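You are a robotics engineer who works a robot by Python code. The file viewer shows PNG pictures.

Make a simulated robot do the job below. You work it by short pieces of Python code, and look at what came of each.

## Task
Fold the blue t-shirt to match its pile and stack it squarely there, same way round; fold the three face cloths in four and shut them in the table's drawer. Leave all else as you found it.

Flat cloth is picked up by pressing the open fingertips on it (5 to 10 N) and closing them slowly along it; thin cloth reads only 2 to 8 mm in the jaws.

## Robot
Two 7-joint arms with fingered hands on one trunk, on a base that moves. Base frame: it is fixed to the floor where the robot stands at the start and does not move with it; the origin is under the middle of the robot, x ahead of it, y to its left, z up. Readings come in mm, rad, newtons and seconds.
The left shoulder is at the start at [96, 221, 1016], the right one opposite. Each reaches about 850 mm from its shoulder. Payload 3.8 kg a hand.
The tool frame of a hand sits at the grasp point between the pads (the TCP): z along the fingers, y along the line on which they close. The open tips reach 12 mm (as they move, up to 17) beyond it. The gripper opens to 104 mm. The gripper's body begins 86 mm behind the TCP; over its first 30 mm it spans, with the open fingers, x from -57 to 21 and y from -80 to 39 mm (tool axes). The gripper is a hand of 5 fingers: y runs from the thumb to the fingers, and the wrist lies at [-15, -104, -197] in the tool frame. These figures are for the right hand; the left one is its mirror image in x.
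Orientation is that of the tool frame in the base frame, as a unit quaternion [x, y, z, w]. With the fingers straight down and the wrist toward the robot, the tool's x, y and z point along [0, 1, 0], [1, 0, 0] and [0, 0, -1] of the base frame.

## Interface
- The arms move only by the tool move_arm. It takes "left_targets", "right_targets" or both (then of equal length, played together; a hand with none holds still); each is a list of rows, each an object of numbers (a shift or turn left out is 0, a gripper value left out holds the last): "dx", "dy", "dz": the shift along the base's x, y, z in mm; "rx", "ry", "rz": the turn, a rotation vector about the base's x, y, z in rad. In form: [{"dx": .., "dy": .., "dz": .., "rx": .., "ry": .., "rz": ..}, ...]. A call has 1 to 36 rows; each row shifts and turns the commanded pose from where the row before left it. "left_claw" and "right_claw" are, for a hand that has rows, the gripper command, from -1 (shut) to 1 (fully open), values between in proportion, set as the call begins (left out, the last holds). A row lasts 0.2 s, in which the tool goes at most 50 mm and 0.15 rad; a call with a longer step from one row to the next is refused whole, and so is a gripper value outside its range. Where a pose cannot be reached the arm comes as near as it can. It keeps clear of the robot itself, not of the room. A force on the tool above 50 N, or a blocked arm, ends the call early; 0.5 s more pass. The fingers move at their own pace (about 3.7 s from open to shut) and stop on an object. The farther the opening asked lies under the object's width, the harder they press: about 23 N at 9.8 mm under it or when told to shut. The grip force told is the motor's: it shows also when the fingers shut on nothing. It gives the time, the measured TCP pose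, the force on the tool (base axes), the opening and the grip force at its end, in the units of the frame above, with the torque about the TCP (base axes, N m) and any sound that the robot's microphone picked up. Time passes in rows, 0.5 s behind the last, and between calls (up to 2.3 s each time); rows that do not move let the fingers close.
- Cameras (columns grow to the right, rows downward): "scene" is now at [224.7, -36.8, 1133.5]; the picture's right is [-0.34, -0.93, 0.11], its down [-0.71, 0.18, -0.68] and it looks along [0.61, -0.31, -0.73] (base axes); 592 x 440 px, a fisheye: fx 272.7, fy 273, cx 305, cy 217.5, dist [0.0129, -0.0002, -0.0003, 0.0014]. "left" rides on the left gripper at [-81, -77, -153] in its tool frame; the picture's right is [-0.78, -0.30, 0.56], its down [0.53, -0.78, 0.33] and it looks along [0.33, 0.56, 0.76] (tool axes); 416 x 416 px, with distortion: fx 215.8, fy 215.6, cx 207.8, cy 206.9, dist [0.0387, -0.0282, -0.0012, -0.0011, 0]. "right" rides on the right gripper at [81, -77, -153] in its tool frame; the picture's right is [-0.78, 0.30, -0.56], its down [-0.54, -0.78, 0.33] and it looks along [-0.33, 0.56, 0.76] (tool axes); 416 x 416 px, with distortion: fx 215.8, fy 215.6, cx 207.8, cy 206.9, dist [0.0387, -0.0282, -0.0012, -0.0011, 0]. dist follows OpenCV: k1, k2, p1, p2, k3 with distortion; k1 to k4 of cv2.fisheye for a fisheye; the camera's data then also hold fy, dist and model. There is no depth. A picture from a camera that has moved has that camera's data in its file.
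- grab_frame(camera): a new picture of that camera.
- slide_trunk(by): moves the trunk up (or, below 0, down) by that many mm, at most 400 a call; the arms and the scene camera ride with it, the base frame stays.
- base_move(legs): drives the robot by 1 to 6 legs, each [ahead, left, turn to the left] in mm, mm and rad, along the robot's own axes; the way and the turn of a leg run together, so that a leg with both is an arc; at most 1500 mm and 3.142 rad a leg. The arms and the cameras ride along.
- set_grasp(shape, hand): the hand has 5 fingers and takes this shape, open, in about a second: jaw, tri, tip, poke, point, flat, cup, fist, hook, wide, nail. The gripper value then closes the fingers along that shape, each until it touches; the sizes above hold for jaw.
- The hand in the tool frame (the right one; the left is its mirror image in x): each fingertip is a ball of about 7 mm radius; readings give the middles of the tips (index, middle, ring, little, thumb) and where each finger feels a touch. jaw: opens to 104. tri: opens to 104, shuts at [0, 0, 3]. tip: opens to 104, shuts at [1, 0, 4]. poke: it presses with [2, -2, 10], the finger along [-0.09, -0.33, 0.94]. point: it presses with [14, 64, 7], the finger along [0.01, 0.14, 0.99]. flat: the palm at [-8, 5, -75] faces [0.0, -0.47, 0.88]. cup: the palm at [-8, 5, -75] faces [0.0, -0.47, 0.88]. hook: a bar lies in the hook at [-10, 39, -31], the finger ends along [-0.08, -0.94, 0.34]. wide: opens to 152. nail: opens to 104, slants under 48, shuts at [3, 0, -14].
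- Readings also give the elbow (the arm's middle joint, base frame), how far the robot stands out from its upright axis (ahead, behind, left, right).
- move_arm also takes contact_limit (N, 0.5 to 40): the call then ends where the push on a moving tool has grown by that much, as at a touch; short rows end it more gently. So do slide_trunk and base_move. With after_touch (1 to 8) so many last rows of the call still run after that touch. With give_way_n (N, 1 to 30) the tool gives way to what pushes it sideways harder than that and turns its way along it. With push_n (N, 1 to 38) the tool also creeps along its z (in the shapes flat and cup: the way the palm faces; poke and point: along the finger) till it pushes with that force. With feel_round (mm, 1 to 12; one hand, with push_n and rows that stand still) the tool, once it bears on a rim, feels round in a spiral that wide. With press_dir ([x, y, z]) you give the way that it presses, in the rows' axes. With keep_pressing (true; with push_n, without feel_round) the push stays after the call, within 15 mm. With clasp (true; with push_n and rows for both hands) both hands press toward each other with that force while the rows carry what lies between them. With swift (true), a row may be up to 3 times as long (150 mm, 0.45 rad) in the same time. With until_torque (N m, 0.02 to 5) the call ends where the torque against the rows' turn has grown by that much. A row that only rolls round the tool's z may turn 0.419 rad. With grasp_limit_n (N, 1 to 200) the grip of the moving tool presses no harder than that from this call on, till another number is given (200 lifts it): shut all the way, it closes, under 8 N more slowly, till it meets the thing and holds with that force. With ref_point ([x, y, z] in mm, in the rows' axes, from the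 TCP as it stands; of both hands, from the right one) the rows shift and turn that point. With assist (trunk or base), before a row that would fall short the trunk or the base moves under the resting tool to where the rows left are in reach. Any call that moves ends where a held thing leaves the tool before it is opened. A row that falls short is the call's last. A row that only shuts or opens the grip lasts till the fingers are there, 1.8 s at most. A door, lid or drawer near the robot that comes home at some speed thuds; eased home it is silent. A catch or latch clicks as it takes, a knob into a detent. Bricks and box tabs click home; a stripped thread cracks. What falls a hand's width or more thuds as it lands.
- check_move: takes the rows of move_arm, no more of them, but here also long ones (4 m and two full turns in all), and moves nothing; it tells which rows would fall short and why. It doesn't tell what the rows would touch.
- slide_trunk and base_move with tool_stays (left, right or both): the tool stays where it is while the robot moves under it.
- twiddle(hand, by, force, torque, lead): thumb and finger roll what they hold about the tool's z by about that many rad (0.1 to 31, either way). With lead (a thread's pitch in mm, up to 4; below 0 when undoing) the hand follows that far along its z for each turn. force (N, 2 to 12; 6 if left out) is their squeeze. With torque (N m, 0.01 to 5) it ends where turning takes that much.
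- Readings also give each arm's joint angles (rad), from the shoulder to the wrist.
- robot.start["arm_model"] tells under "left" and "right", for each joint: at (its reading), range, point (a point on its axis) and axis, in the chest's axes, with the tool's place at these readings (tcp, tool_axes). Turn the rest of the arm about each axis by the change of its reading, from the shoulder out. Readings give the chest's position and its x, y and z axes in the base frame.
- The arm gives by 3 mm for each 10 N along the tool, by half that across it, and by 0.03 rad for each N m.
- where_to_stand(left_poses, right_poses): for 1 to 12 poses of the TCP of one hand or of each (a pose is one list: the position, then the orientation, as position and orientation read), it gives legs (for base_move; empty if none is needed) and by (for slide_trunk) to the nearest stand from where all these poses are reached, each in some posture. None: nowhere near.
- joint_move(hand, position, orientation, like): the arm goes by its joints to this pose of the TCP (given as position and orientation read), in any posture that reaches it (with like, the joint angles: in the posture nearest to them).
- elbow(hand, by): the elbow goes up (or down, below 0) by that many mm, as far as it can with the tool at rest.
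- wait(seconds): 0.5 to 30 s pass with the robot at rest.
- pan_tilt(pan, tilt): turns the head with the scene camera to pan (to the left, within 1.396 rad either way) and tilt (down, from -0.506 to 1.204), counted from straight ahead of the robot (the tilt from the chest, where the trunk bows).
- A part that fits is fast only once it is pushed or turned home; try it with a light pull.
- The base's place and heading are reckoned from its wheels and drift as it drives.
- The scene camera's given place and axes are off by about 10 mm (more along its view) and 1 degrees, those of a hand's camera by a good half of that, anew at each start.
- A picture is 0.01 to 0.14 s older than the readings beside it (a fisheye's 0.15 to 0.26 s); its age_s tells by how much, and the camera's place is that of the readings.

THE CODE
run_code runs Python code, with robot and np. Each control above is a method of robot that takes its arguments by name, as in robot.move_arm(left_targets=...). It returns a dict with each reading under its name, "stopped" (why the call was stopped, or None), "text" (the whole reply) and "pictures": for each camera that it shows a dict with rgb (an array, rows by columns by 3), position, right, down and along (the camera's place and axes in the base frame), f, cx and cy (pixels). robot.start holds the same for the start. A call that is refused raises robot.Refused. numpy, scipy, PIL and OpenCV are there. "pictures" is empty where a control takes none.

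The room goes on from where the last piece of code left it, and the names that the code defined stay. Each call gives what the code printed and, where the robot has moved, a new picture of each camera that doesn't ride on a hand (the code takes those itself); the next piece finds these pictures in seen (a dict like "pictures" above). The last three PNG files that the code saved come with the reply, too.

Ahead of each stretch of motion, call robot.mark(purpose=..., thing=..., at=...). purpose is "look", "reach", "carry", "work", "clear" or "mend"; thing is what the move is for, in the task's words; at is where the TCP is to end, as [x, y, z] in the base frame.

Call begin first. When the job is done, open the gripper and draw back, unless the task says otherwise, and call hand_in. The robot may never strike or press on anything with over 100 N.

Request:
begin()

```text
The code runs in /workdir/runs/start0.
t: 0.0
left_position: [606.3, 54.2, 836.4]
left_orientation: [0.708, 0.706, 0.002, 0.002]
left_force: [0.0, 0.0, 0.0]
left_moment: [0.0, 0.0, 0.0]
left_opening: 103.7
left_finger_force: 0.0
left_shape: jaw
left_fingertips: [[-5.9, 59.0, 3.1], [11.2, 58.7, 4.0], [27.1, 59.5, 0.7], [42.4, 57.1, -19.6], [-0.4, -58.9, 2.2]]
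left_joint angles: [1.335, 0.422, -0.89, 1.803, 0.559, -1.702, 0.911]
left_elbow: [342.0, 320.3, 890.1]
right_position: [468.9, -367.0, 905.4]
right_orientation: [0.706, 0.708, -0.002, 0.001]
right_force: [0.0, 0.0, 0.0]
right_moment: [0.0, 0.0, 0.0]
right_opening: 103.7
right_finger_force: 0.2
right_shape: jaw
right_fingertips: [[5.8, 58.0, 3.3], [-10.7, 59.5, 3.6], [-28.2, 59.1, 0.2], [-43.3, 56.7, -19.2], [0.1, -58.8, 1.7]]
right_joint angles: [0.819, 2.094, -0.433, 2.241, 1.693, -0.817, 0.536]
right_elbow: [54.0, -480.0, 1147.9]
trunk travel left (down, up): [-112.0, 344.0]
robot x, y, heading: [-0.4, 1.4, 0.003]
stands out: [680.0, 320.0, 390.0, 560.0]
chest position: [58.5, 0.1, 1028.3]
chest axes: [[0.9527, 0.0, -0.304], [0.0, 1.0, 0.0001], [0.304, -0.0001, 0.9527]]
head pan, tilt: [-0.365, 0.534]
at 0 s; pictures: scene
```

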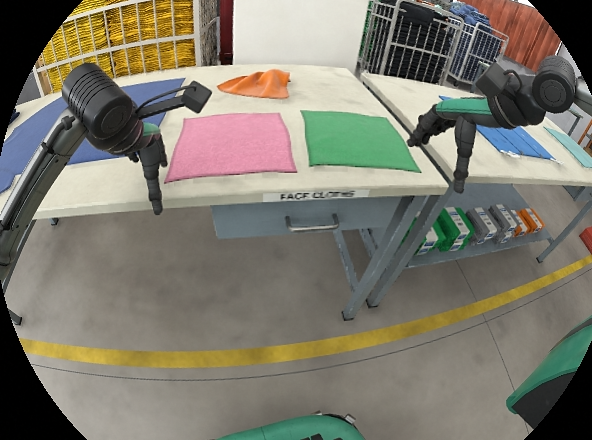

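```python
import numpy as np, cv2, json
from PIL import Image
print(robot.start.keys())
print({k:v for k,v in robot.start.items() if k not in('pictures','text')})
P={}
for c in ['scene','left','right']:
    r=robot.grab_frame(camera=c)
    print(r.keys())
    p=r['pictures'][c]; P[c]=p
    print({k:v for k,v in p.items() if k!='rgb'})
    Image.fromarray(p['rgb']).resize((p['rgb'].shape[1]*2,p['rgb'].shape[0]*2),Image.LANCZOS).save(c+'.png')
```

```text
dict_keys(['stopped', 'text', 't', 'left_position', 'left_orientation', 'left_force', 'left_moment', 'left_opening', 'left_finger_force', 'left_shape', 'left_fingertips', 'left_joint angles', 'left_elbow', 'right_position', 'right_orientation', 'right_force', 'right_moment', 'right_opening', 'right_finger_force', 'right_shape', 'right_fingertips', 'right_joint angles', 'right_elbow', 'trunk travel left (down, up)', 'robot x, y, heading', 'stands out', 'chest position', 'chest axes', 'head pan, tilt', 'pictures', 'arm_model'])
{'stopped': None, 't': 0.0, 'left_position': [606.3, 54.2, 836.4], 'left_orientation': [0.708, 0.706, 0.002, 0.002], 'left_force': [0.0, 0.0, 0.0], 'left_moment': [0.0, 0.0, 0.0], 'left_opening': 103.7, 'left_finger_force': 0.0, 'left_shape': 'jaw', 'left_fingertips': [[-5.9, 59.0, 3.1], [11.2, 58.7, 4.0], [27.1, 59.5, 0.7], [42.4, 57.1, -19.6], [-0.4, -58.9, 2.2]], 'left_joint angles': [1.335, 0.422, -0.89, 1.803, 0.559, -1.702, 0.911], 'left_elbow': [342.0, 320.3, 890.1], 'right_position': [468.9, -367.0, 905.4], 'right_orientation': [0.706, 0.708, -0.002, 0.001], 'right_force': [0.0, 0.0, 0.0], 'right_moment': [0.0, 0.0, 0.0], 'right_opening': 103.7, 'right_finger_force': 0.2, 'right_shape': 'jaw', 'right_fingertips': [[5.8, 58.0, 3.3], [-10.7, 59.5, 3.6], [-28.2, 59.1, 0.2], [-43.3, 56.7, -19.2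], [0.1, -58.8, 1.7]], 'right_joint angles': [0.819, 2.094, -0.433, 2.241, 1.693, -0.817, 0.536], 'right_elbow': [54.0, -480.0, 1147.9], 'trunk travel left (down, up)': [-112.0, 344.0], 'robot x, y, heading': [-0.4, 1.4, 0.003], 'stands out': [680.0, 320.0, 390.0, 560.0], 'chest position': [58.5, 0.1, 1028.3], 'chest axes': [[0.9527, 0.0, -0.304], [0.0, 1.0, 0.0001], [0.304, -0.0001, 0.9527]], 'head pan, tilt': [-0.365, 0.534], 'arm_model': {'left': {'at': [1.33605, 0.42272, -0.89082, 1.80327, 0.5592, -1.70082, 0.91106], 'range': [[-1.15192, 2.96706], [-0.40143, 2.56563], [-2.56563, 2.56563], [0.03491, 2.51327], [-2.86234, 2.86234], [-2.00713, 2.00713], [-3.00197, 3.00197]], 'point': [[39.6, 152.2, 0.2], [39.6, 221.2, 0.2], [117.3, 257.1, -18.4], [312.1, 320.0, -45.8], [366.0, 244.6, 11.8], [419.4, 69.7, 139.3], [464.5, 69.6, 107.8]], 'axis': [[0.0, -1.0, 0.0001], [0.2323, 0.0001, 0.9726], [-0.887, -0.4102, 0.2119], [0.0702, -0.5735, -0.8162], [-0.2397, 0.7845, -0.5719], [-0.4542, -0.6112, -0.6481], [-0.8197, 0.0017, 0.5728]], 'slides': [False, False, False, False, False, False, False], 'tcp': [579.8, 54.4, -15.9], 'tool_axes': [[0.0027, 1.0, 0.0008], [0.9508, -0.0028, 0.3099], [0.3099, -0.0001, -0.9508]]}, 'right': {'at': [0.81804, 2.09457, -0.43249, 2.24083, 1.69332, -0.81681, 0.53512], 'range': [[-1.15192, 2.96706], [-0.40143, 2.56563], [-2.56563, 2.56563], [0.03491, 2.51327], [-2.86234, 2.86234], [-2.00713, 2.00713], [-3.00197, 3.00197]], 'point': [[39.6, -152.0, 0.2], [39.6, -221.0, 0.2], [7.6, -296.9, 30.1], [-40.8, -480.1, 112.3], [63.6, -464.8, 139.7], [269.0, -381.5, 164.9], [313.8, -381.6, 133.0]], 'axis': [[0.0, -1.0, 0.0001], [-0.6834, 0.0, -0.73], [-0.3651, -0.8659, 0.3419], [-0.2875, 0.4542, 0.8432], [0.9208, 0.3734, 0.1128], [0.2968, -0.8583, 0.4186], [0.8149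, -0.0009, -0.5796]], 'slides': [False, False, False, False, False, False, False], 'tcp': [428.1, -366.9, 8.3], 'tool_axes': [[-0.0014, 1.0, -0.0036], [0.9533, 0.0025, 0.302], [0.302, -0.003, -0.9533]]}}}
dict_keys(['stopped', 'text', 'taken', 'pictures'])
{'position': array([ 224.7,  -36.8, 1133.5]), 'right': array([-0.3395, -0.9344,  0.1082]), 'down': array([-0.7148,  0.1815, -0.6754]), 'along': array([ 0.6114, -0.3067, -0.7295]), 'f': 272.7, 'cx': 305.0, 'cy': 217.5, 'fy': 273.0, 'dist': array([ 0.0129, -0.0002, -0.0003,  0.0014]), 'model': 'fisheye', 'age_s': 0.188}
dict_keys(['stopped', 'text', 'taken', 'pictures'])
{'position': array([527.1, -26.7, 989.1]), 'right': array([-0.2958, -0.7747, -0.5589]), 'down': array([-0.7737,  0.5375, -0.3356]), 'along': array([ 0.5604,  0.3331, -0.7583]), 'f': 215.8, 'cx': 207.8, 'cy': 206.9, 'fy': 215.6, 'dist': array([ 0.0387, -0.0282, -0.0012, -0.0011,  0.    ]), 'model': 'radial', 'age_s': 0.031}
dict_keys(['stopped', 'text', 'taken', 'pictures'])
{'position': array([ 393.3, -285.5, 1059.1]), 'right': array([ 0.2997, -0.7743,  0.5573]), 'down': array([-0.7768, -0.5372, -0.3287]), 'along': array([ 0.5539, -0.3344, -0.7625]), 'f': 215.8, 'cx': 207.8, 'cy': 206.9, 'fy': 215.6, 'dist': array([ 0.0387, -0.0282, -0.0012, -0.0011,  0.    ]), 'model': 'radial', 'age_s': 0.037}
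at 0 s; pictures: scene.png, left.png, right.png
```

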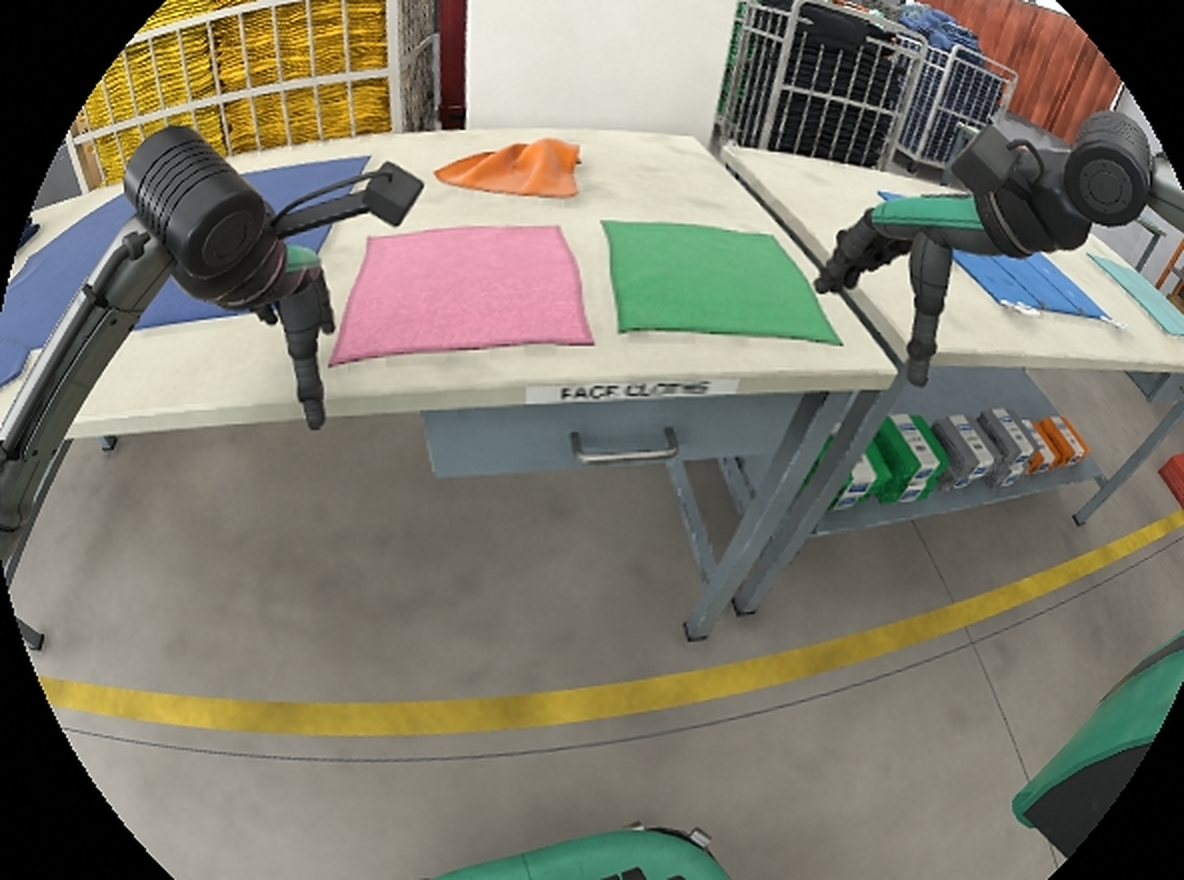

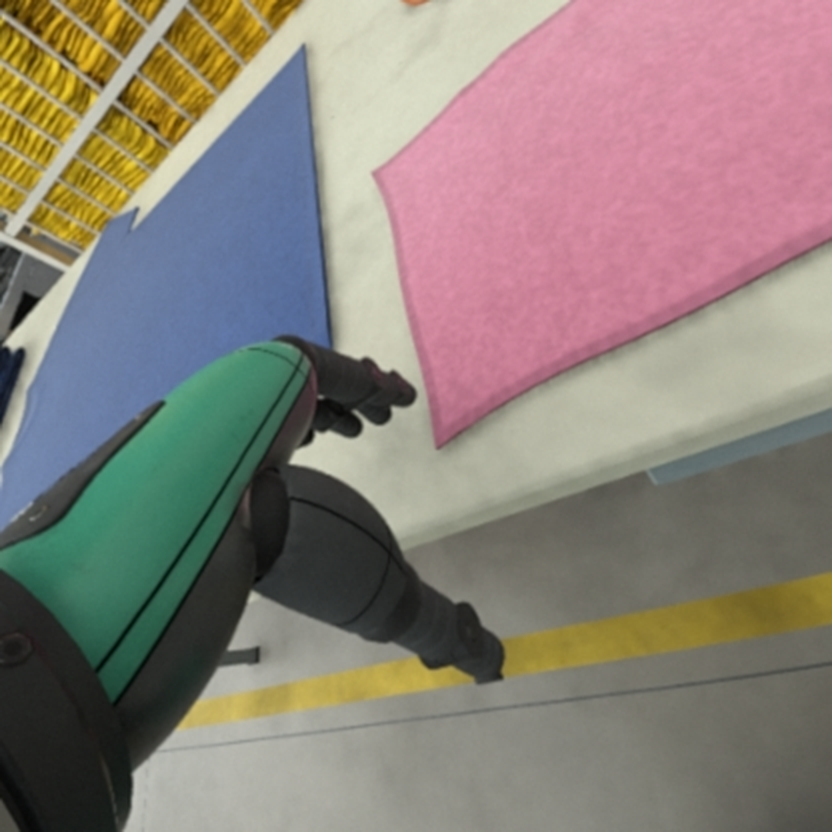

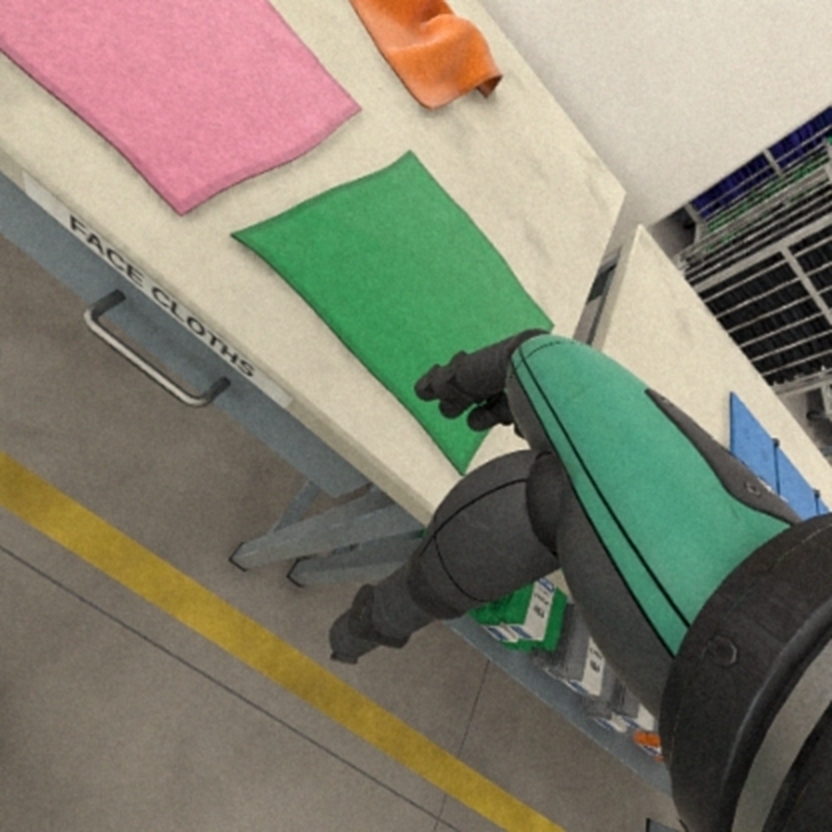

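```python
from scipy.spatial.transform import Rotation as Rot
def Kof(p): return np.array([[p['f'],0,p['cx']],[0,p.get('fy',p['f']),p['cy']],[0,0,1.]])
def Rof(p): return np.array([p['right'],p['down'],p['along']],float)
def ray(p,uv):
    uv=np.array(uv,float).reshape(-1,1,2)
    if p['model']=='fisheye': n=cv2.fisheye.undistortPoints(uv,Kof(p),np.array(p['dist'],float))
    else: n=cv2.undistortPoints(uv,Kof(p),np.array(p['dist'],float))
    n=n.reshape(-1,2); d=np.c_[n,np.ones(len(n))]@Rof(p)
    return d/np.linalg.norm(d,axis=1)[:,None]
def onz(p,uv,z):
    d=ray(p,uv); o=np.array(p['position'])
    return o+d*((z-o[2])/d[:,2])[:,None]
def proj(p,X):
    X=np.array(X,float).reshape(-1,3); c=(X-p['position'])@Rof(p).T
    k=p['dist']
    if p['model']=='fisheye':
        r=np.hypot(c[:,0],c[:,1])+1e-9; th=np.arctan2(r,c[:,2]); td=th*(1+k[0]*th**2+k[1]*th**4+k[2]*th**6+k[3]*th**8)
        x=c[:,0]/r*td; y=c[:,1]/r*td; bad=th>1.4
    else:
        zz=np.maximum(c[:,2],1e-6); a=c[:,0]/zz;b=c[:,1]/zz; r2=a*a+b*b; bad=(r2>2.3)|(c[:,2]<=0)
        g=1+k[0]*r2+k[1]*r2**2
        x=a*g+2*k[2]*a*b+k[3]*(r2+2*a*a); y=b*g+k[2]*(r2+2*b*b)+2*k[3]*a*b
    uv=np.c_[x*p['f']+p['cx'],y*p.get('fy',p['f'])+p['cy']]; uv[bad]=-1000
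    return uv
def tri(obs):
    A=np.zeros((3,3));b=np.zeros(3)
    for p,uv in obs:
        d=ray(p,uv)[0];M=np.eye(3)-np.outer(d,d);A+=M;b+=M@p['position']
    X=np.linalg.solve(A,b)
    res=[np.linalg.norm(np.cross(X-p['position'],ray(p,uv)[0])) for p,uv in obs]
    return X.round(1),np.round(res,1)
def top(p,x0,x1,y0,y1,z,s=1.0,grid=50,name=None):
    # picture up=+x, left=+y
    xs=np.arange(x1,x0,-1/s);ys=np.arange(y1,y0,-1/s)
    Y,X=np.meshgrid(ys,xs)
    uv=proj(p,np.c_[X.ravel(),Y.ravel(),np.full(X.size,z)]).astype(np.float32)
    im=cv2.remap(p['rgb'],uv[:,0].reshape(X.shape),uv[:,1].reshape(X.shape),cv2.INTER_CUBIC)
    if grid:
        ov=im.copy()
        for x in np.arange(np.ceil(x0/grid)*grid,x1,grid):
            v=int(round((x1-x)*s)); cv2.line(ov,(0,v),(im.shape[1],v),(0,0,0),1)
        for y in np.arange(np.ceil(y0/grid)*grid,y1,grid):
            u=int(round((y1-y)*s)); cv2.line(ov,(u,0),(u,im.shape[0]),(0,0,0),1)
        im=cv2.addWeighted(im,.78,ov,.22,0)
        g2=grid*2 if s*grid<45 else grid
        for x in np.arange(np.ceil(x0/g2)*g2,x1,g2):
            cv2.putText(im,str(int(x)),(2,int(round((x1-x)*s))-2),0,.4,(255,0,0),1)
        for y in np.arange(np.ceil(y0/g2)*g2,y1,g2):
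            cv2.putText(im,str(int(y)),(int(round((y1-y)*s))+2,11),0,.4,(255,0,0),1)
    if name: Image.fromarray(im).save(name)
    return im
def snap(c): return robot.grab_frame(camera=c)['pictures'][c]
def big(p,name,k=2,box=None):
    im=p['rgb']
    if box: im=im[box[1]:box[3],box[0]:box[2]]
    Image.fromarray(im).resize((im.shape[1]*k,im.shape[0]*k),Image.LANCZOS).save(name)
h=lambda u,v:((u+.5)/2-.5,(v+.5)/2-.5)
S,L,R=P['scene'],P['left'],P['right']
print(tri([(S,h(330,366)),(L,h(438,449))]))
print(tri([(S,h(368,237)),(L,h(373,173))]))
print(tri([(S,h(594,345)),(R,h(181,215))]))
print(tri([(S,h(559,226)),(R,h(361,109))]))
print(tri([(S,h(619,333)),(R,h(231,235))]))
print(tri([(S,h(601,221)),(R,h(411,151))]))
print(tri([(S,h(843,345)),(R,h(464,474))]))
print(tri([(S,h(369,156)),(L,h(304,44))]))
print('handle',tri([(S,h(578,457)),(R,h(88,318))]),tri([(S,h(675,453)),(R,h(200,403))]))
print('handle base',tri([(S,h(575,436)),(R,h(119,296))]),tri([(S,h(670,431)),(R,h(224,382))]))
robot.mark(purpose='look',thing='blue t-shirt and its pile',at=[606,54,836])
r=robot.pan_tilt(pan=0.65,tilt=0.45)
S2=snap('scene'); big(S2,'scene.png')
print({k:v for k,v in S2.items() if k!='rgb'})
```

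```text
(array([629.8,  48. , 819.1]), array([4., 4.]))
(array([ 7.347e+02, -1.000e-01,  8.876e+02]), array([5.3, 5.3]))
(array([ 599.6, -195.6,  814.2]), array([4.7, 4.7]))
(array([ 836. , -227.3,  817.4]), array([9.3, 9.3]))
(array([ 607.5, -223.5,  818.2]), array([4.9, 4.9]))
(array([ 838.9, -285. ,  819.6]), array([8.8, 8.8]))
(array([ 525.2, -426.2,  848.5]), array([3.4, 3.4]))
(array([1486.3,   33.5,  741.7]), array([3.2, 3.2]))
handle (array([ 551.6, -171.2,  715.6]), array([3.2, 3.2])) (array([ 530.7, -265.4,  723.1]), array([1.3, 1.3]))
handle base (array([ 577.4, -175.5,  718.8]), array([2.7, 2.7])) (array([ 553.8, -269.7,  729.6]), array([0., 0.]))
{'position': array([ 215.4,   63.8, 1145.5]), 'right': array([ 0.577 , -0.7957, -0.1841]), 'down': array([-0.6042, -0.2641, -0.7518]), 'along': array([ 0.5496,  0.545 , -0.6332]), 'f': 272.7, 'cx': 305.0, 'cy': 217.5, 'fy': 273.0, 'dist': array([ 0.0129, -0.0002, -0.0003,  0.0014]), 'model': 'fisheye', 'age_s': 0.168}
at 2 s; pictures: scene, scene.png
```

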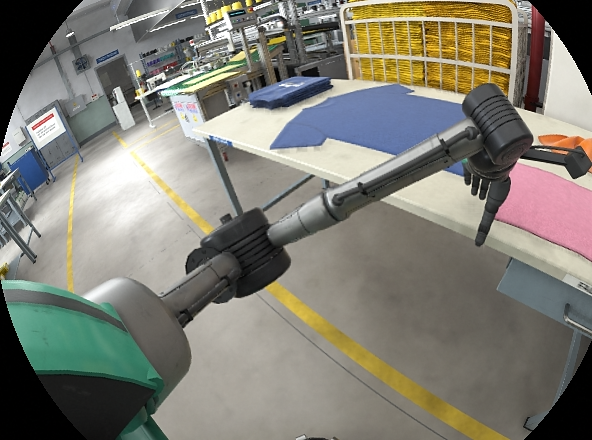

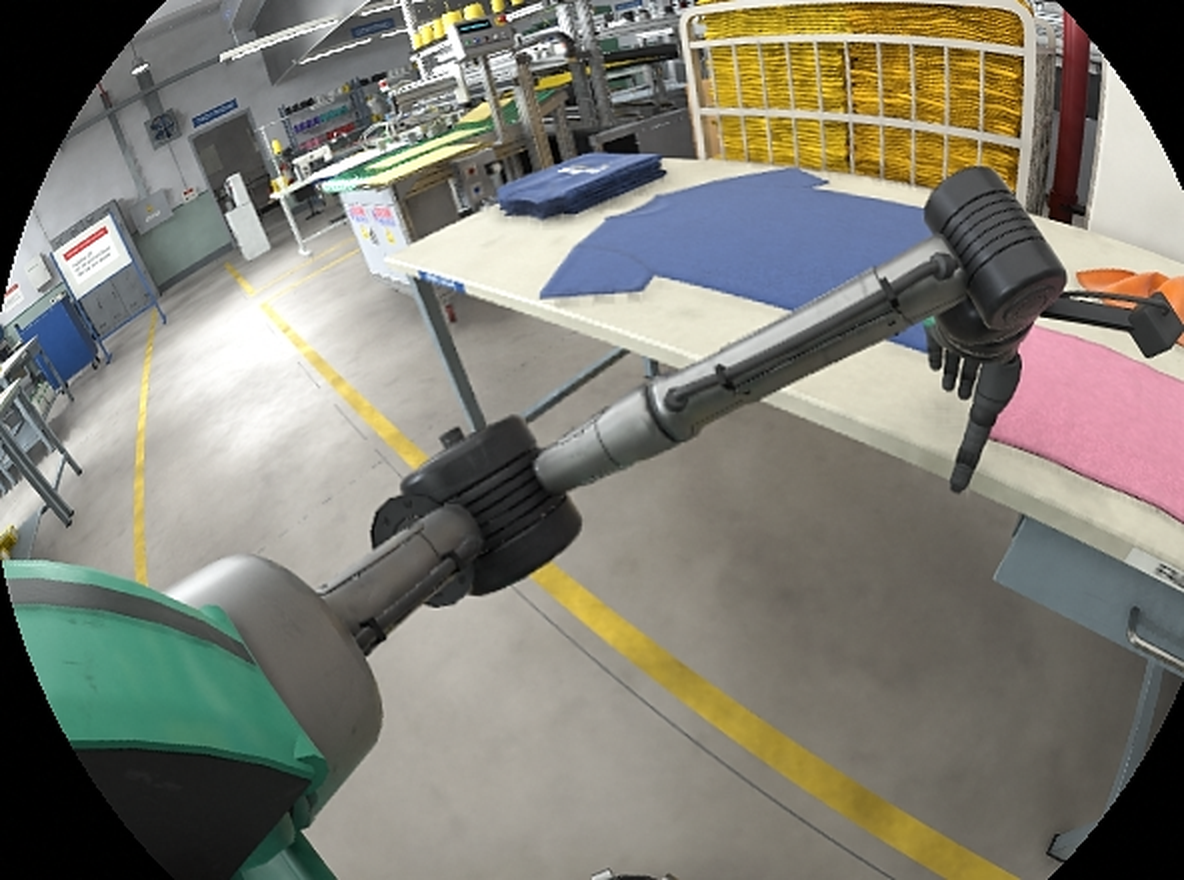

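```python
top(S,400,1500,-700,700,810,0.8,name='a.png')
top(S2,400,1700,-200,1500,810,0.65,name='b.png')
a=top(L,450,1150,-600,300,810,0.8);b=top(R,450,1150,-600,300,810,0.8)
Image.fromarray(np.vstack([a,b])).save('c.png')
```

```text
at 2 s; pictures: a.png, b.png, c.png
```

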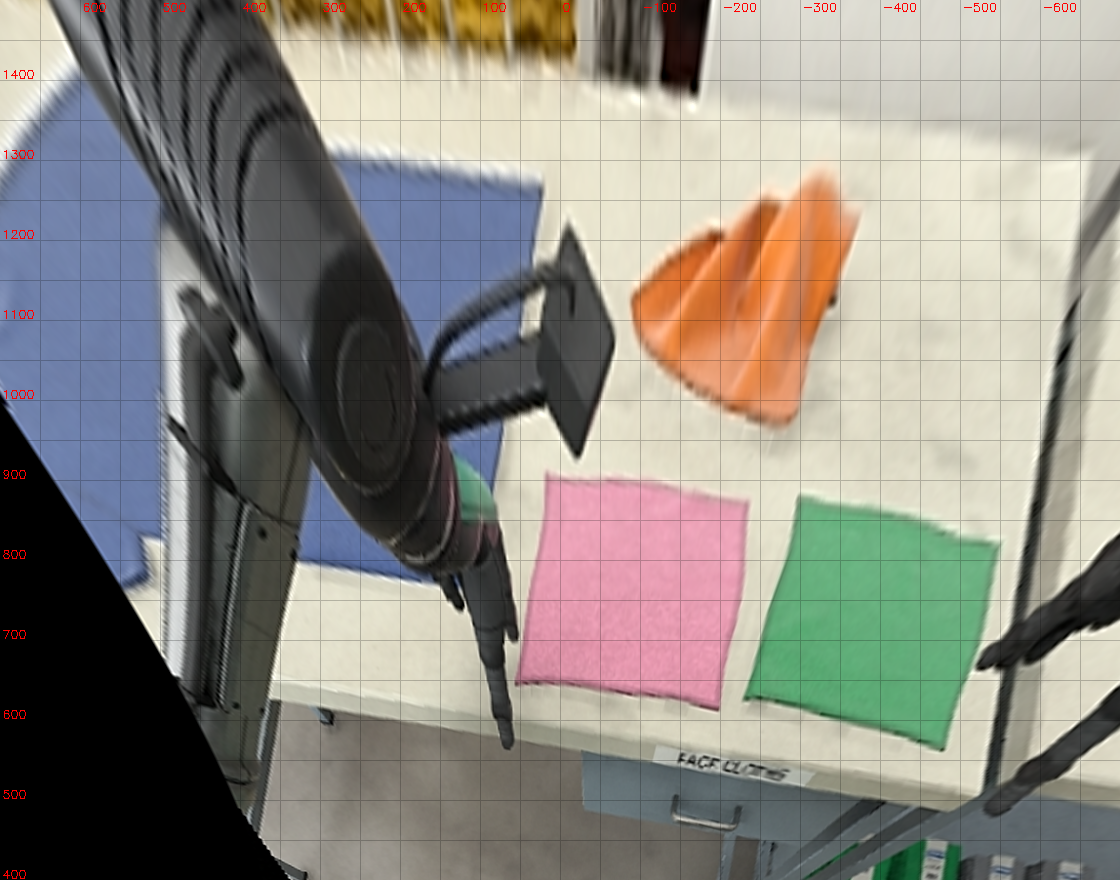

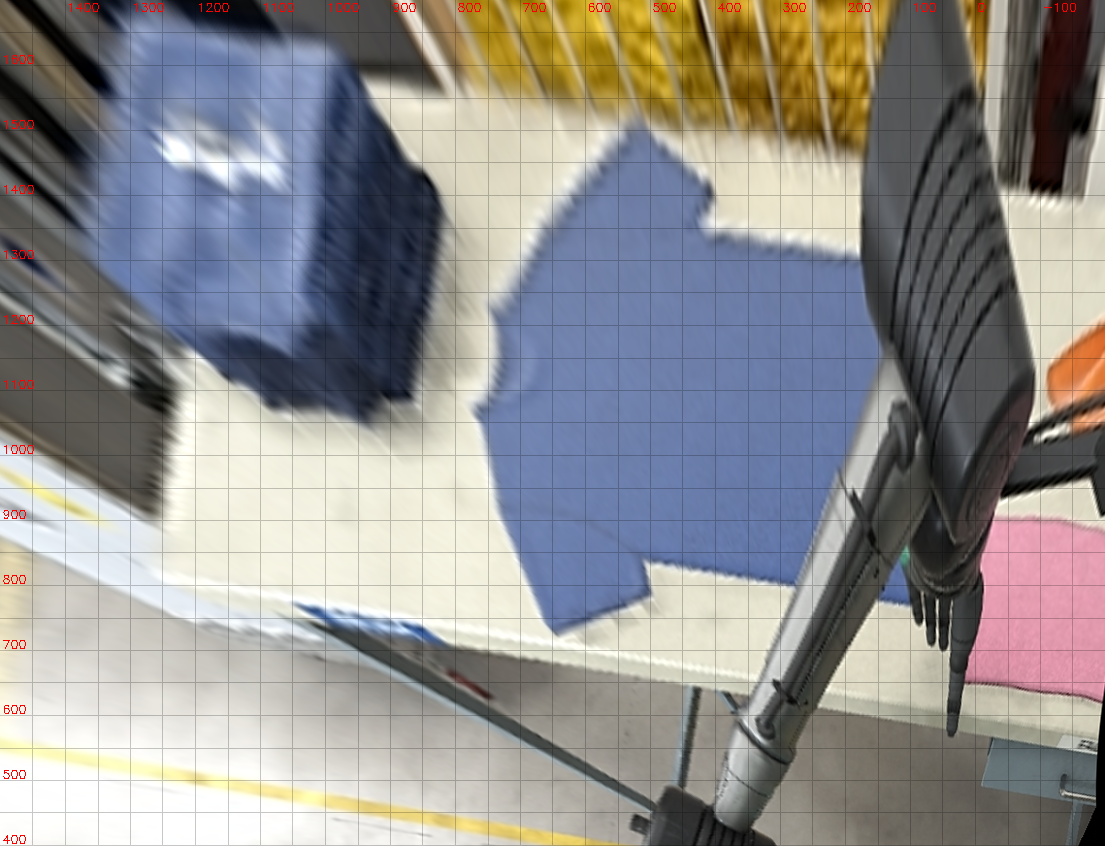

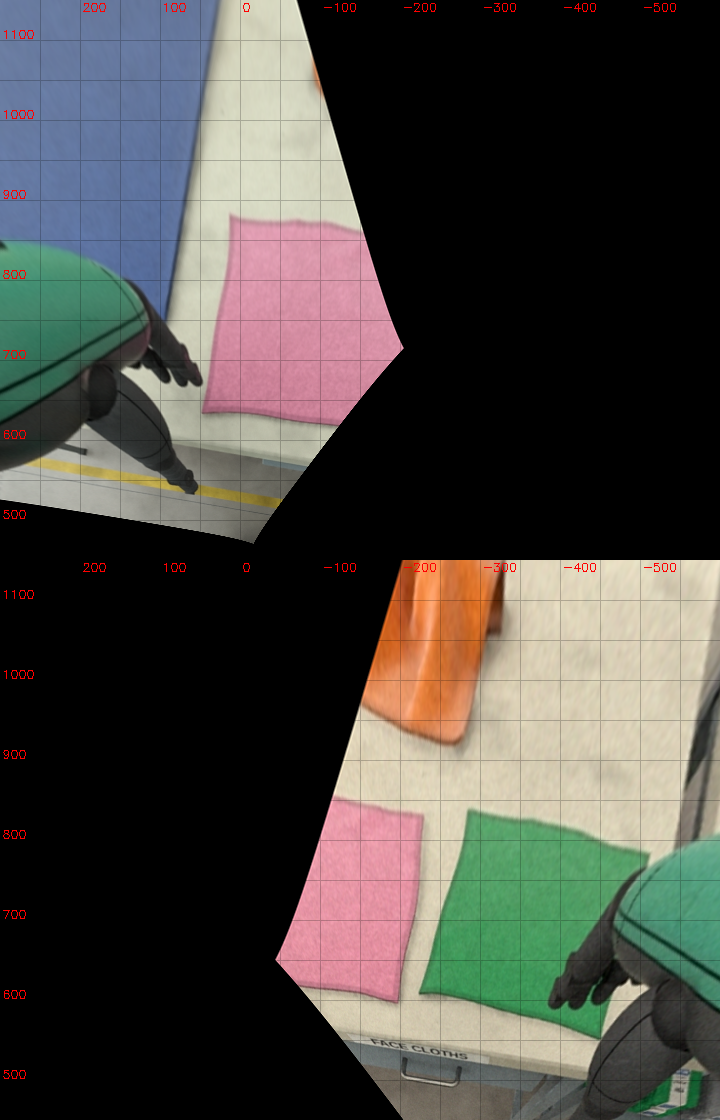

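```python
for z in (200,300,400,450):
    print(z,onz(S,[h(640,826),h(700,835),h(430,878),h(560,845)],z).round(0).tolist(), onz(S2,[h(630,872)],z).round(0).tolist())
print('legs',onz(S,[h(695,638),h(744,612),h(32,645),h(108,448)],0).round(0))
print('legs2',onz(S2,[h(1060,855),h(650,378)],0).round(0))
q=[0.7071,0.7071,0,0]
for x in (800,900,1000,1100,1200):
    r=robot.where_to_stand(left_poses=[[x,221,815]+q],right_poses=[[x,-221,815]+q]); print(x,r['text'])
r=robot.check_move(left_targets=[dict(dx=200,dy=167,dz=-20),dict(dx=30),dict(dx=30),dict(dx=30),dict(dx=30)]);print(r['text'])
big(S2,'a.png',6,(230,60,350,130))
```

```text
200 [[206.0, -188.0, 200.0], [154.0, -272.0, 200.0], [214.0, 153.0, 200.0], [217.0, -59.0, 200.0]] [[190.0, 226.0, 200.0]]
300 [[208.0, -172.0, 300.0], [161.0, -247.0, 300.0], [215.0, 132.0, 300.0], [218.0, -56.0, 300.0]] [[193.0, 209.0, 300.0]]
400 [[210.0, -156.0, 400.0], [169.0, -222.0, 400.0], [217.0, 112.0, 400.0], [219.0, -54.0, 400.0]] [[195.0, 191.0, 400.0]]
450 [[211.0, -147.0, 450.0], [173.0, -209.0, 450.0], [217.0, 102.0, 450.0], [219.0, -53.0, 450.0]] [[197.0, 183.0, 450.0]]
legs [[ 545. -488.    0.]
 [ 565. -628.    0.]
 [ 846. 1246.    0.]
 [1531. 1114.    0.]]
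legs2 [[ 554. -517.    0.]
 [1540. 1104.    0.]]
800 legs: [[75.0, 0.0, 0.0]]
by: -100.0
900 legs: [[225.0, 0.0, 0.0]]
by: 0.0
1000 legs: [[300.0, 0.0, 0.0]]
by: 0.0
1100 legs: [[525.0, 225.0, 0.0]]
by: 0.0
1200 legs: [[525.0, 225.0, 0.0]]
by: 0.0
left hand would fall short: row 2, 3, 4, 5 (row 2: the arm is stretched; short by 12.0 mm and 0.0 rad; no clear posture reaches the last pose from here; it does with the base 200.0 mm ahead and 0.0 to the left; with assist the robot looks for a place from which the rows are in reach)
left fingertips at the last pose, as now bent (base frame): [[984.0, 215.0, 814.0], [985.0, 232.0, 813.0], [986.0, 249.0, 817.0], [983.0, 264.0, 836.0], [867.0, 221.0, 814.0]]
at 2 s; pictures: scene, a.png
```

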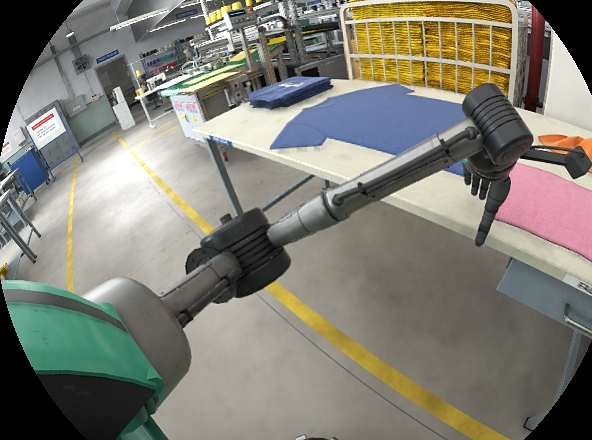

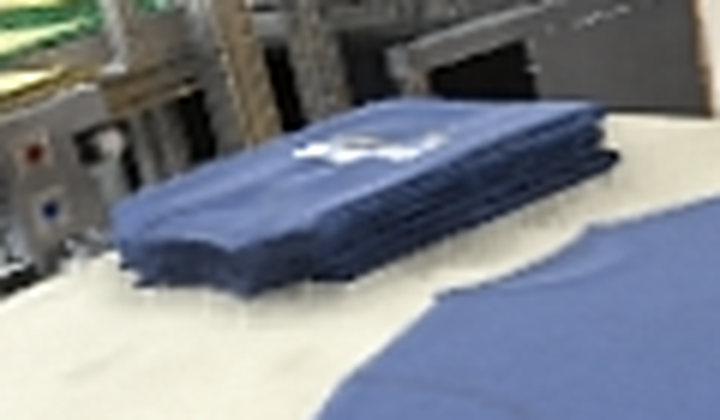

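```python
def tips(r,hand):
    R_=Rot.from_quat(r[hand+'_orientation']); return R_.apply(np.array(r[hand+'_fingertips']))+np.array(r[hand+'_position'])
def crop(p,uv,w=20,k=8,marks=()):
    u0,v0=int(round(uv[0]))-w,int(round(uv[1]))-w
    pad=cv2.copyMakeBorder(p['rgb'],100,100,100,100,cv2.BORDER_CONSTANT)
    im=pad[v0+100:v0+100+2*w,u0+100:u0+100+2*w]
    im=cv2.resize(im,None,fx=k,fy=k,interpolation=cv2.INTER_CUBIC)
    for m in marks:
        c=(int(round((m[0]-u0+.5)*k)),int(round((m[1]-v0+.5)*k)))
        cv2.circle(im,c,2,(255,0,0),-1)
        if len(m)>2: cv2.circle(im,c,int(m[2]*k),(255,0,0),1)
    cv2.putText(im,f'{u0},{v0}',(2,12),0,.45,(255,255,0),1)
    return im
def sheet(ims,n,name):
    while len(ims)%n: ims.append(np.zeros_like(ims[0]))
    Image.fromarray(np.vstack([np.hstack(ims[i:i+n]) for i in range(0,len(ims),n)])).save(name)
st=robot.start
TL,TR=tips(st,'left'),tips(st,'right')
ims=[]
for p,T in ((S,TL),(S,TR),(S2,TL),(L,TL),(R,TR)):
    uv=proj(p,T); rad=7*p['f']/np.linalg.norm(T-p['position'],axis=1)
    m=np.c_[uv,rad]
    ims+= [crop(p,uv[0],marks=m,k=7),crop(p,uv[4],marks=m,k=7)]
    print(uv[[0,4]].round(1).tolist())
sheet(ims,4,'a.png')
```

```text
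[[165.7, 165.7], [160.3, 209.9]]
[[404.0, 150.5], [448.0, 193.3]]
[[482.1, 199.6], [469.3, 240.7]]
[[196.1, 192.7], [233.2, 317.8]]
[[218.6, 195.5], [182.0, 321.5]]
at 2 s; pictures: a.png
```

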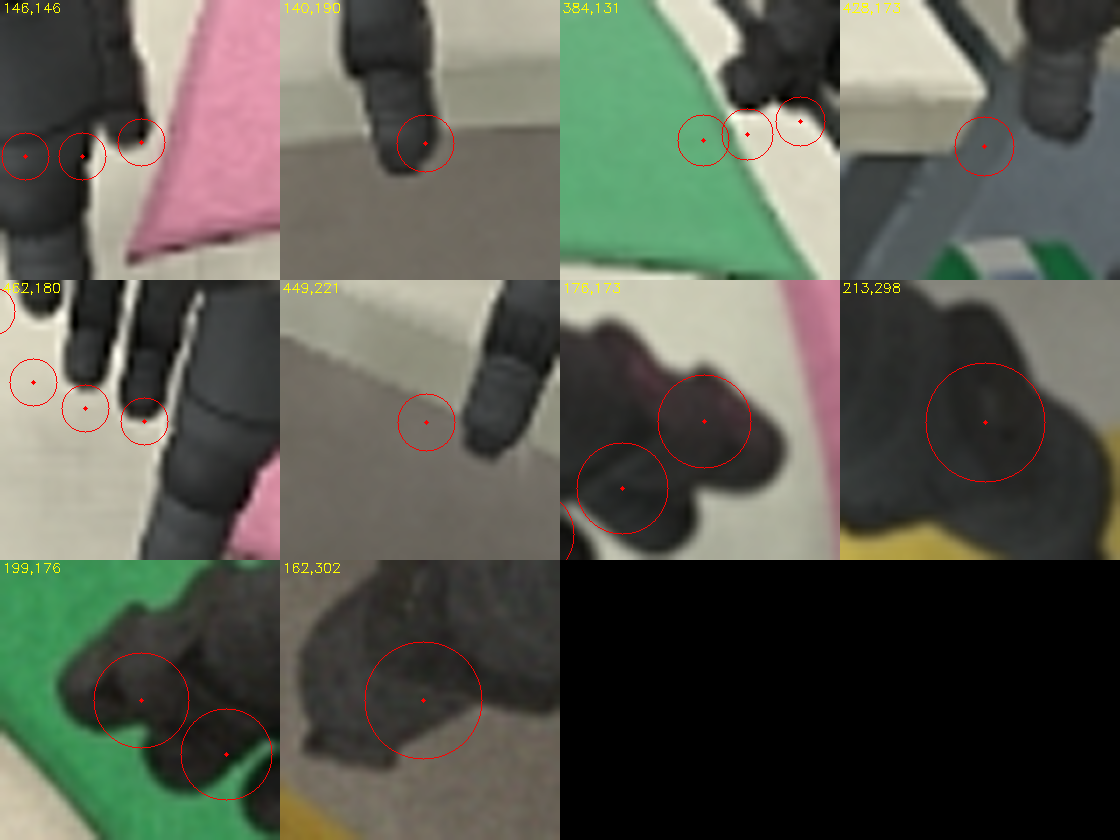

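```python
OB=[('p_nl',S,h(330,366)),('p_nl',L,h(438,449)),('p_fl',S,h(368,237)),('p_fl',L,h(373,173)),
('p_nr',S,h(594,345)),('p_nr',R,h(181,215)),('p_fr',S,h(559,226)),('p_fr',R,h(361,109)),
('g_nl',S,h(619,333)),('g_nl',R,h(231,235)),('g_fl',S,h(601,221)),('g_fl',R,h(411,151)),
('g_nr',S,h(843,345)),('g_nr',R,h(464,474)),('hem_f',S,h(369,156)),('hem_f',L,h(304,44)),
('t_fr',S,h(696,137)),('t_fr',R,h(626,190)),('t2_fl',S,h(724,146)),('t2_fl',R,h(640,224)),
('sl_f',S2,h(830,181)),('sl_f',L,h(139,208)),('dr_bl',S,h(436,477)),('dr_bl',S2,h(995,581)),('dr_bl',L,h(656,485)),
('leg',S,h(695,638)),('leg',R,h(238,566)),('leg',S2,h(1058,855))]
ims=[]
for n,p,uv in OB:
    im=crop(p,uv,w=10,k=8,marks=[uv]); cv2.putText(im,n,(2,150),0,.5,(0,0,255),1); ims.append(im)
sheet(ims,7,'a.png')
```

```text
at 2 s; pictures: a.png
```

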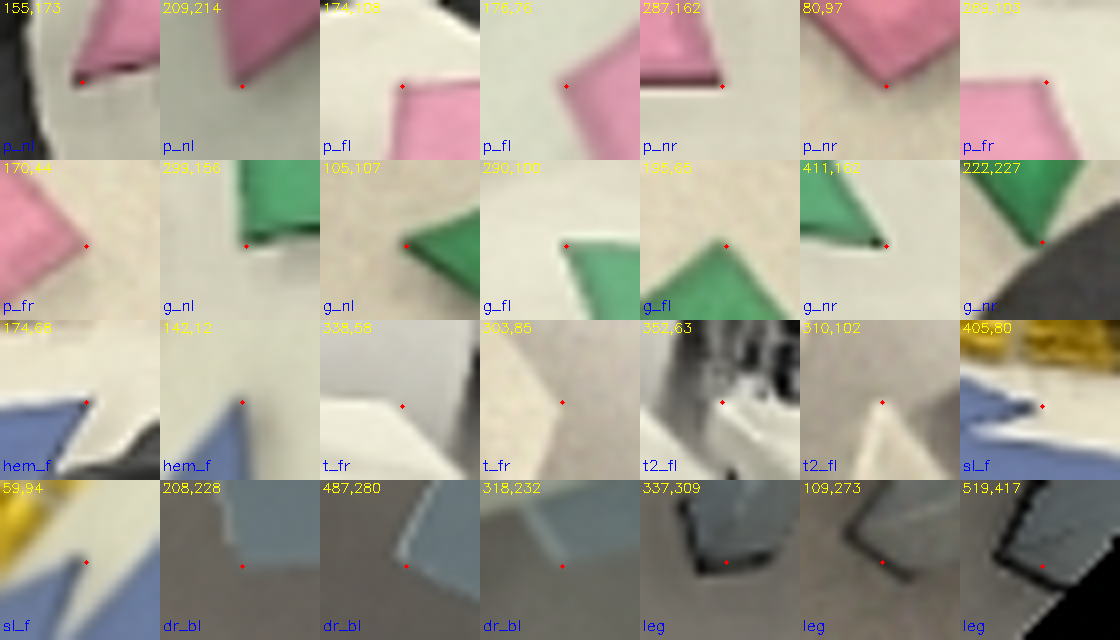

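```python
from scipy.optimize import least_squares
for p,c in ((S,'scene'),(S2,'scene'),(L,'left'),(R,'right')): p['cam']=c
CAL={c:np.zeros(6) for c in('scene','left','right')}
def fix(p,cal=None):
    c=(cal or CAL)[p['cam']]; R0=Rof(p); q=dict(p)
    q['position']=np.array(p['position'])+c[:3]@R0
    R1=Rot.from_rotvec(c[3:]/1000).as_matrix().T@R0
    q['right'],q['down'],q['along']=R1; return q
adj={0:(-.8,0),1:(-.5,0),2:(-.3,-.5),3:(-.5,0),6:(-.4,-.3),9:(-.4,0),10:(-.3,-.6),11:(-.4,-.6),13:(-.4,.4),14:(.4,-.3),15:(0,-.5),16:(-.8,-.3),19:(0,-.5),20:(-.5,.2),21:(-.2,-.6),23:(-.8,-.5),24:(0,.4)}
OBS=[(n,p,np.array(uv)+adj.get(i,(0,0))) for i,(n,p,uv) in enumerate(OB[:25])]
OBS+=[('leg',S,(339.2+4.6,320.3)),('leg',R,(114.2,279.2)),('leg',S2,(523.0,426.3))]
PLANE={'p_nl':3,'p_fl':3,'p_nr':3,'p_fr':3,'g_nl':3,'g_fl':3,'g_nr':3,'hem_f':3,'t_fr':0,'sl_f':3}
KN=[(S,TL[0],(163.8,162.9),3),(S,TL[4],(157.8,210.6),2),(S,TR[0],(410.4,142.2),2.5),(S,TR[4],(458.5,188.5),2.5),(S2,TL[4],(478.8,241.9),2),(S2,TL[1],(481.9,196.2),2),
 (L,TL[0],(201.5,196.8),6),(L,TL[4],(241.1,326.1),8),(R,TR[0],(212.8,194.1),6),(R,TR[4],(172.2,321.5),8)]
def BA(OBS,KN,zprior=None,verbose=True):
    names=sorted({o[0] for o in OBS}); X0=[]
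    for n in names:
        ob=[(p,uv) for m,p,uv in OBS if m==n]
        X0.append(onz(ob[0][0],ob[0][1],805)[0] if n in PLANE else tri(ob)[0])
    def f(x):
        cal={'scene':x[:6],'left':x[6:12],'right':x[12:18]}; zt=x[18]; X=x[19:].reshape(-1,3); r=[]
        fx={}
        def F(p):
            if id(p) not in fx: fx[id(p)]=fix(p,cal)
            return fx[id(p)]
        for n,p,uv in OBS: r+=list((proj(F(p),X[names.index(n)])[0]-uv)/0.8)
        for p,T,uv,s in KN: r+=list((proj(F(p),T)[0]-uv)/s)
        for n in names:
            if n in PLANE: r.append((X[names.index(n),2]-zt-PLANE[n])/1.0)
            if n=='leg': r.append(X[names.index(n),2]/5)
        r+=list(x[:6]/[7,7,14,12,12,12])+list(x[6:12]/[4,4,7,8,8,8])+list(x[12:18]/[4,4,7,8,8,8])
        if zprior: r.append((zt-zprior[0])/zprior[1])
        return np.array(r)
    s=least_squares(f,np.r_[np.zeros(18),805,np.ravel(X0)],loss='soft_l1')
    x=s.x; cov=np.linalg.inv(s.jac.T@s.jac)
    if verbose:
        print(x[:18].reshape(3,6).round(1),'zt',x[18].round(1),np.sqrt(cov[18,18]).round(1),'cost',s.cost)
        print({n:X.round(0).tolist() for n,X in zip(names,x[19:].reshape(-1,3))})
        print(f(x)[:2*len(OBS)+2*len(KN)].round(1))
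    return {'scene':x[:6],'left':x[6:12],'right':x[12:18]},x[18]
CAL,ZT=BA(OBS,KN)
top(fix(S),400,1500,-700,700,ZT+3,0.8,name='a.png')
top(fix(S2),400,1700,-200,1500,ZT+3,0.65,name='b.png')
```

```text
[[-1.7  2.3 19.4 -1.1 -7.3  1.2]
 [-3.2 -3.2  3.  -1.9 -3.4 -2.8]
 [ 6.5 -1.9 -8.  -1.2 -1.2  6. ]] zt 802.6 4.3 cost 8.727133388679805
{'dr_bl': [613.0, -26.0, 654.0], 'g_fl': [866.0, -287.0, 806.0], 'g_nl': [621.0, -221.0, 806.0], 'g_nr': [560.0, -461.0, 806.0], 'hem_f': [1251.0, 21.0, 806.0], 'leg': [552.0, -458.0, 0.0], 'p_fl': [897.0, 18.0, 806.0], 'p_fr': [858.0, -227.0, 805.0], 'p_nl': [642.0, 53.0, 806.0], 'p_nr': [609.0, -192.0, 806.0], 'sl_f': [1372.0, 409.0, 806.0], 't2_fl': [1220.0, -683.0, 804.0], 't_fr': [1282.0, -642.0, 803.0]}
[ 0.1 -0.  -0.   0.  -0.2  0.4  0.  -0.2  0.  -0.2 -0.1  0.1  0.5  0.5
  0.1 -0.6 -0.2  0.3  0.2  0.   0.3  0.5  0.1 -0.4 -0.1  0.   0.1  0.1
  0.6 -0.6 -0.1  0.5 -0.5 -0.4 -0.   0.6  0.  -0.5 -0.2  0.2 -0.1  0.2
 -0.1 -0.1 -0.3  0.3  0.3 -0.1  0.  -0.1 -0.1 -0.   0.1  0.2 -0.1 -0.1
 -0.1 -0.1 -0.4 -1.3  0.1  1.6 -0.5  0.7  0.2 -1.1  0.1 -0.4 -0.3 -0.3
 -0.3 -0.2 -0.1  0.6  0.4 -0.4]
at 2 s; pictures: a.png, b.png
```

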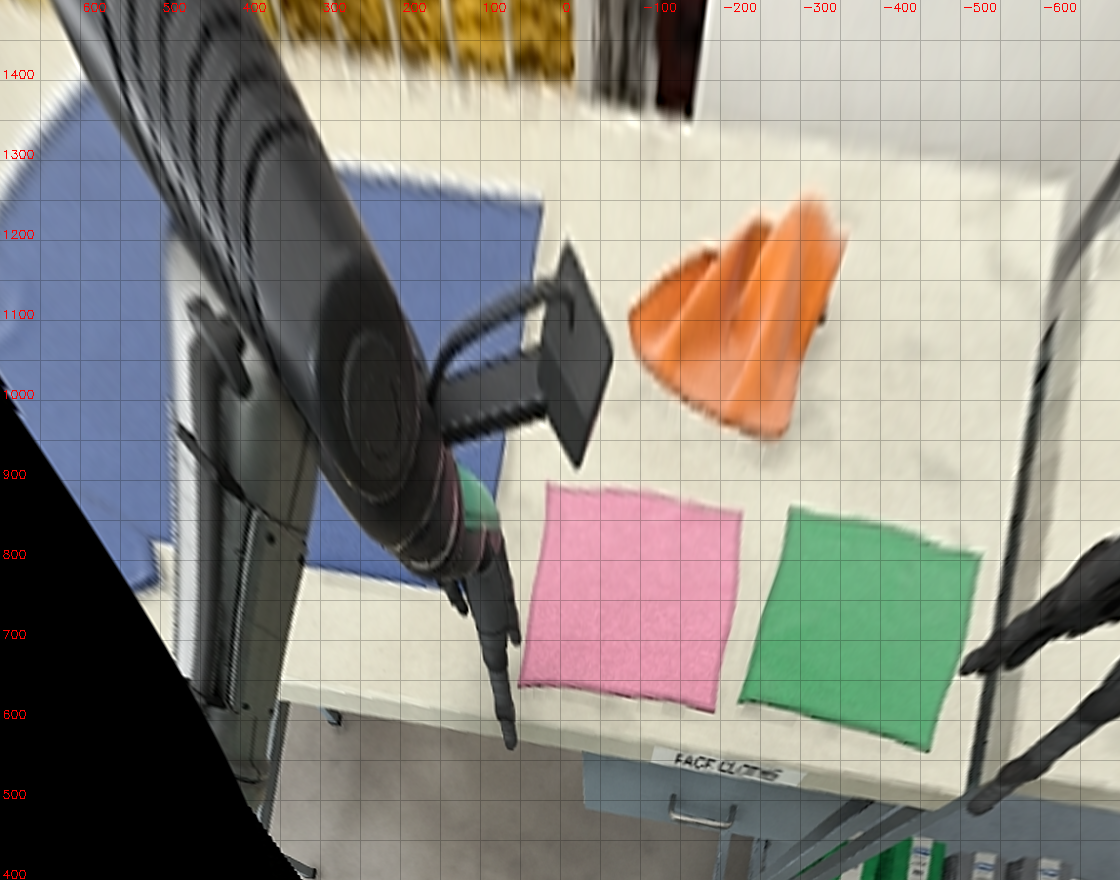

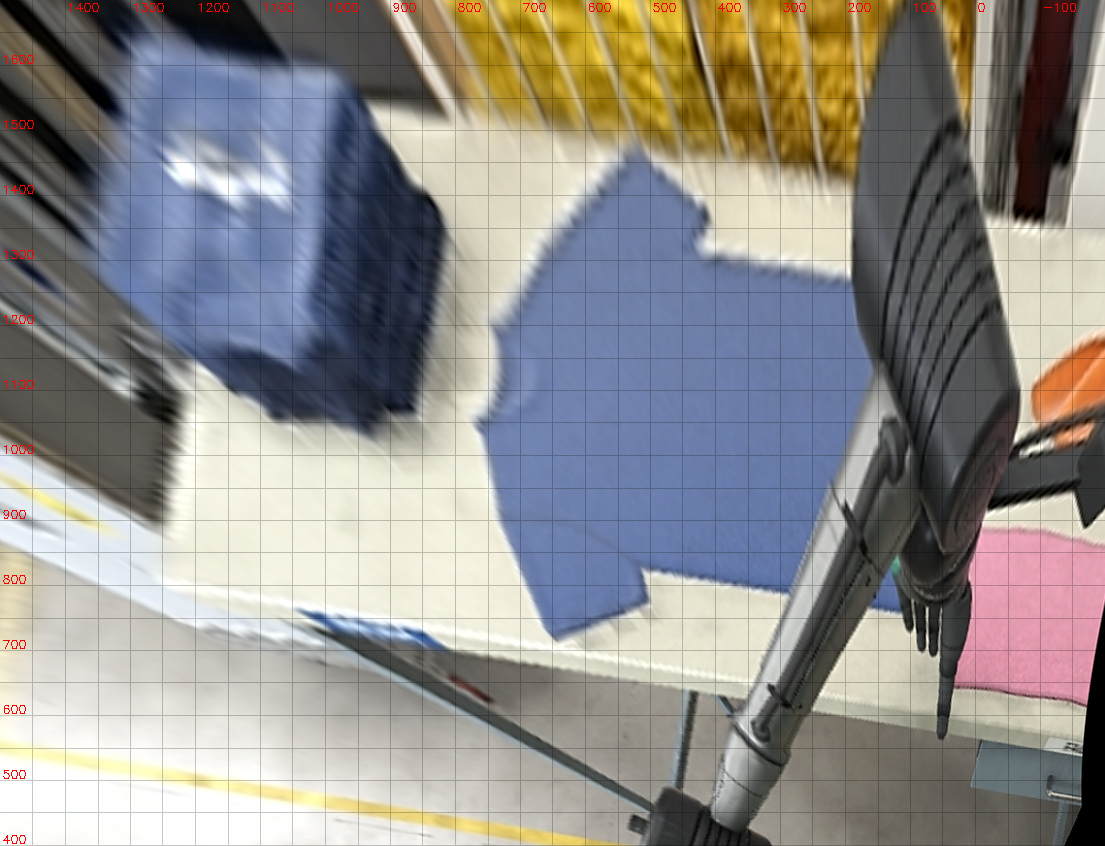

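```python
def snap(c):
    p=robot.grab_frame(camera=c)['pictures'][c]; p['cam']=c; return p
def show(r,keys=None):
    for k in ['stopped','left_position','left_orientation','left_force','left_opening','left_elbow','left_joint angles','right_position','right_orientation','right_force','right_opening','right_elbow','right_joint angles','robot x, y, heading','chest position','chest axes','stands out','trunk travel left (down, up)']:
        if k in r: print(k,r[k])
robot.mark(purpose='reach',thing='blue t-shirt',at=[606,54,956])
r=robot.slide_trunk(by=120); show(r)
S3=snap('scene'); print(S3['position'],S3['along'])
top(fix(S3),400,1700,-200,1500,ZT+3,0.65,name='b.png')
```

```text
stopped None
left_position [606.5, 54.0, 954.4]
left_orientation [0.708, 0.706, 0.001, 0.001]
left_force [-0.3, 0.2, 0.0]
left_opening 103.7
left_elbow [288.0, 264.1, 991.9]
left_joint angles [1.03, 0.209, -0.67, 1.588, 0.318, -1.653, 0.658]
right_position [469.8, -367.1, 1023.8]
right_orientation [0.706, 0.708, -0.003, -0.001]
right_force [0.0, 0.1, 0.0]
right_opening 103.7
right_elbow [66.0, -513.1, 1180.9]
right_joint angles [0.609, 1.651, -0.305, 2.094, 1.396, -1.126, 0.553]
robot x, y, heading [-0.4, 1.4, 0.003]
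chest position [9.1, -0.1, 1160.0]
chest axes [[0.9911, 0.0, -0.133], [0.0, 1.0, 0.0002], [0.133, -0.0002, 0.9911]]
stands out [680.0, 320.0, 340.0, 580.0]
trunk travel left (down, up) [-232.0, 224.0]
[ 143.4   63.7 1303. ] [ 0.6516  0.5452 -0.5275]
at 4 s; pictures: scene, b.png
```

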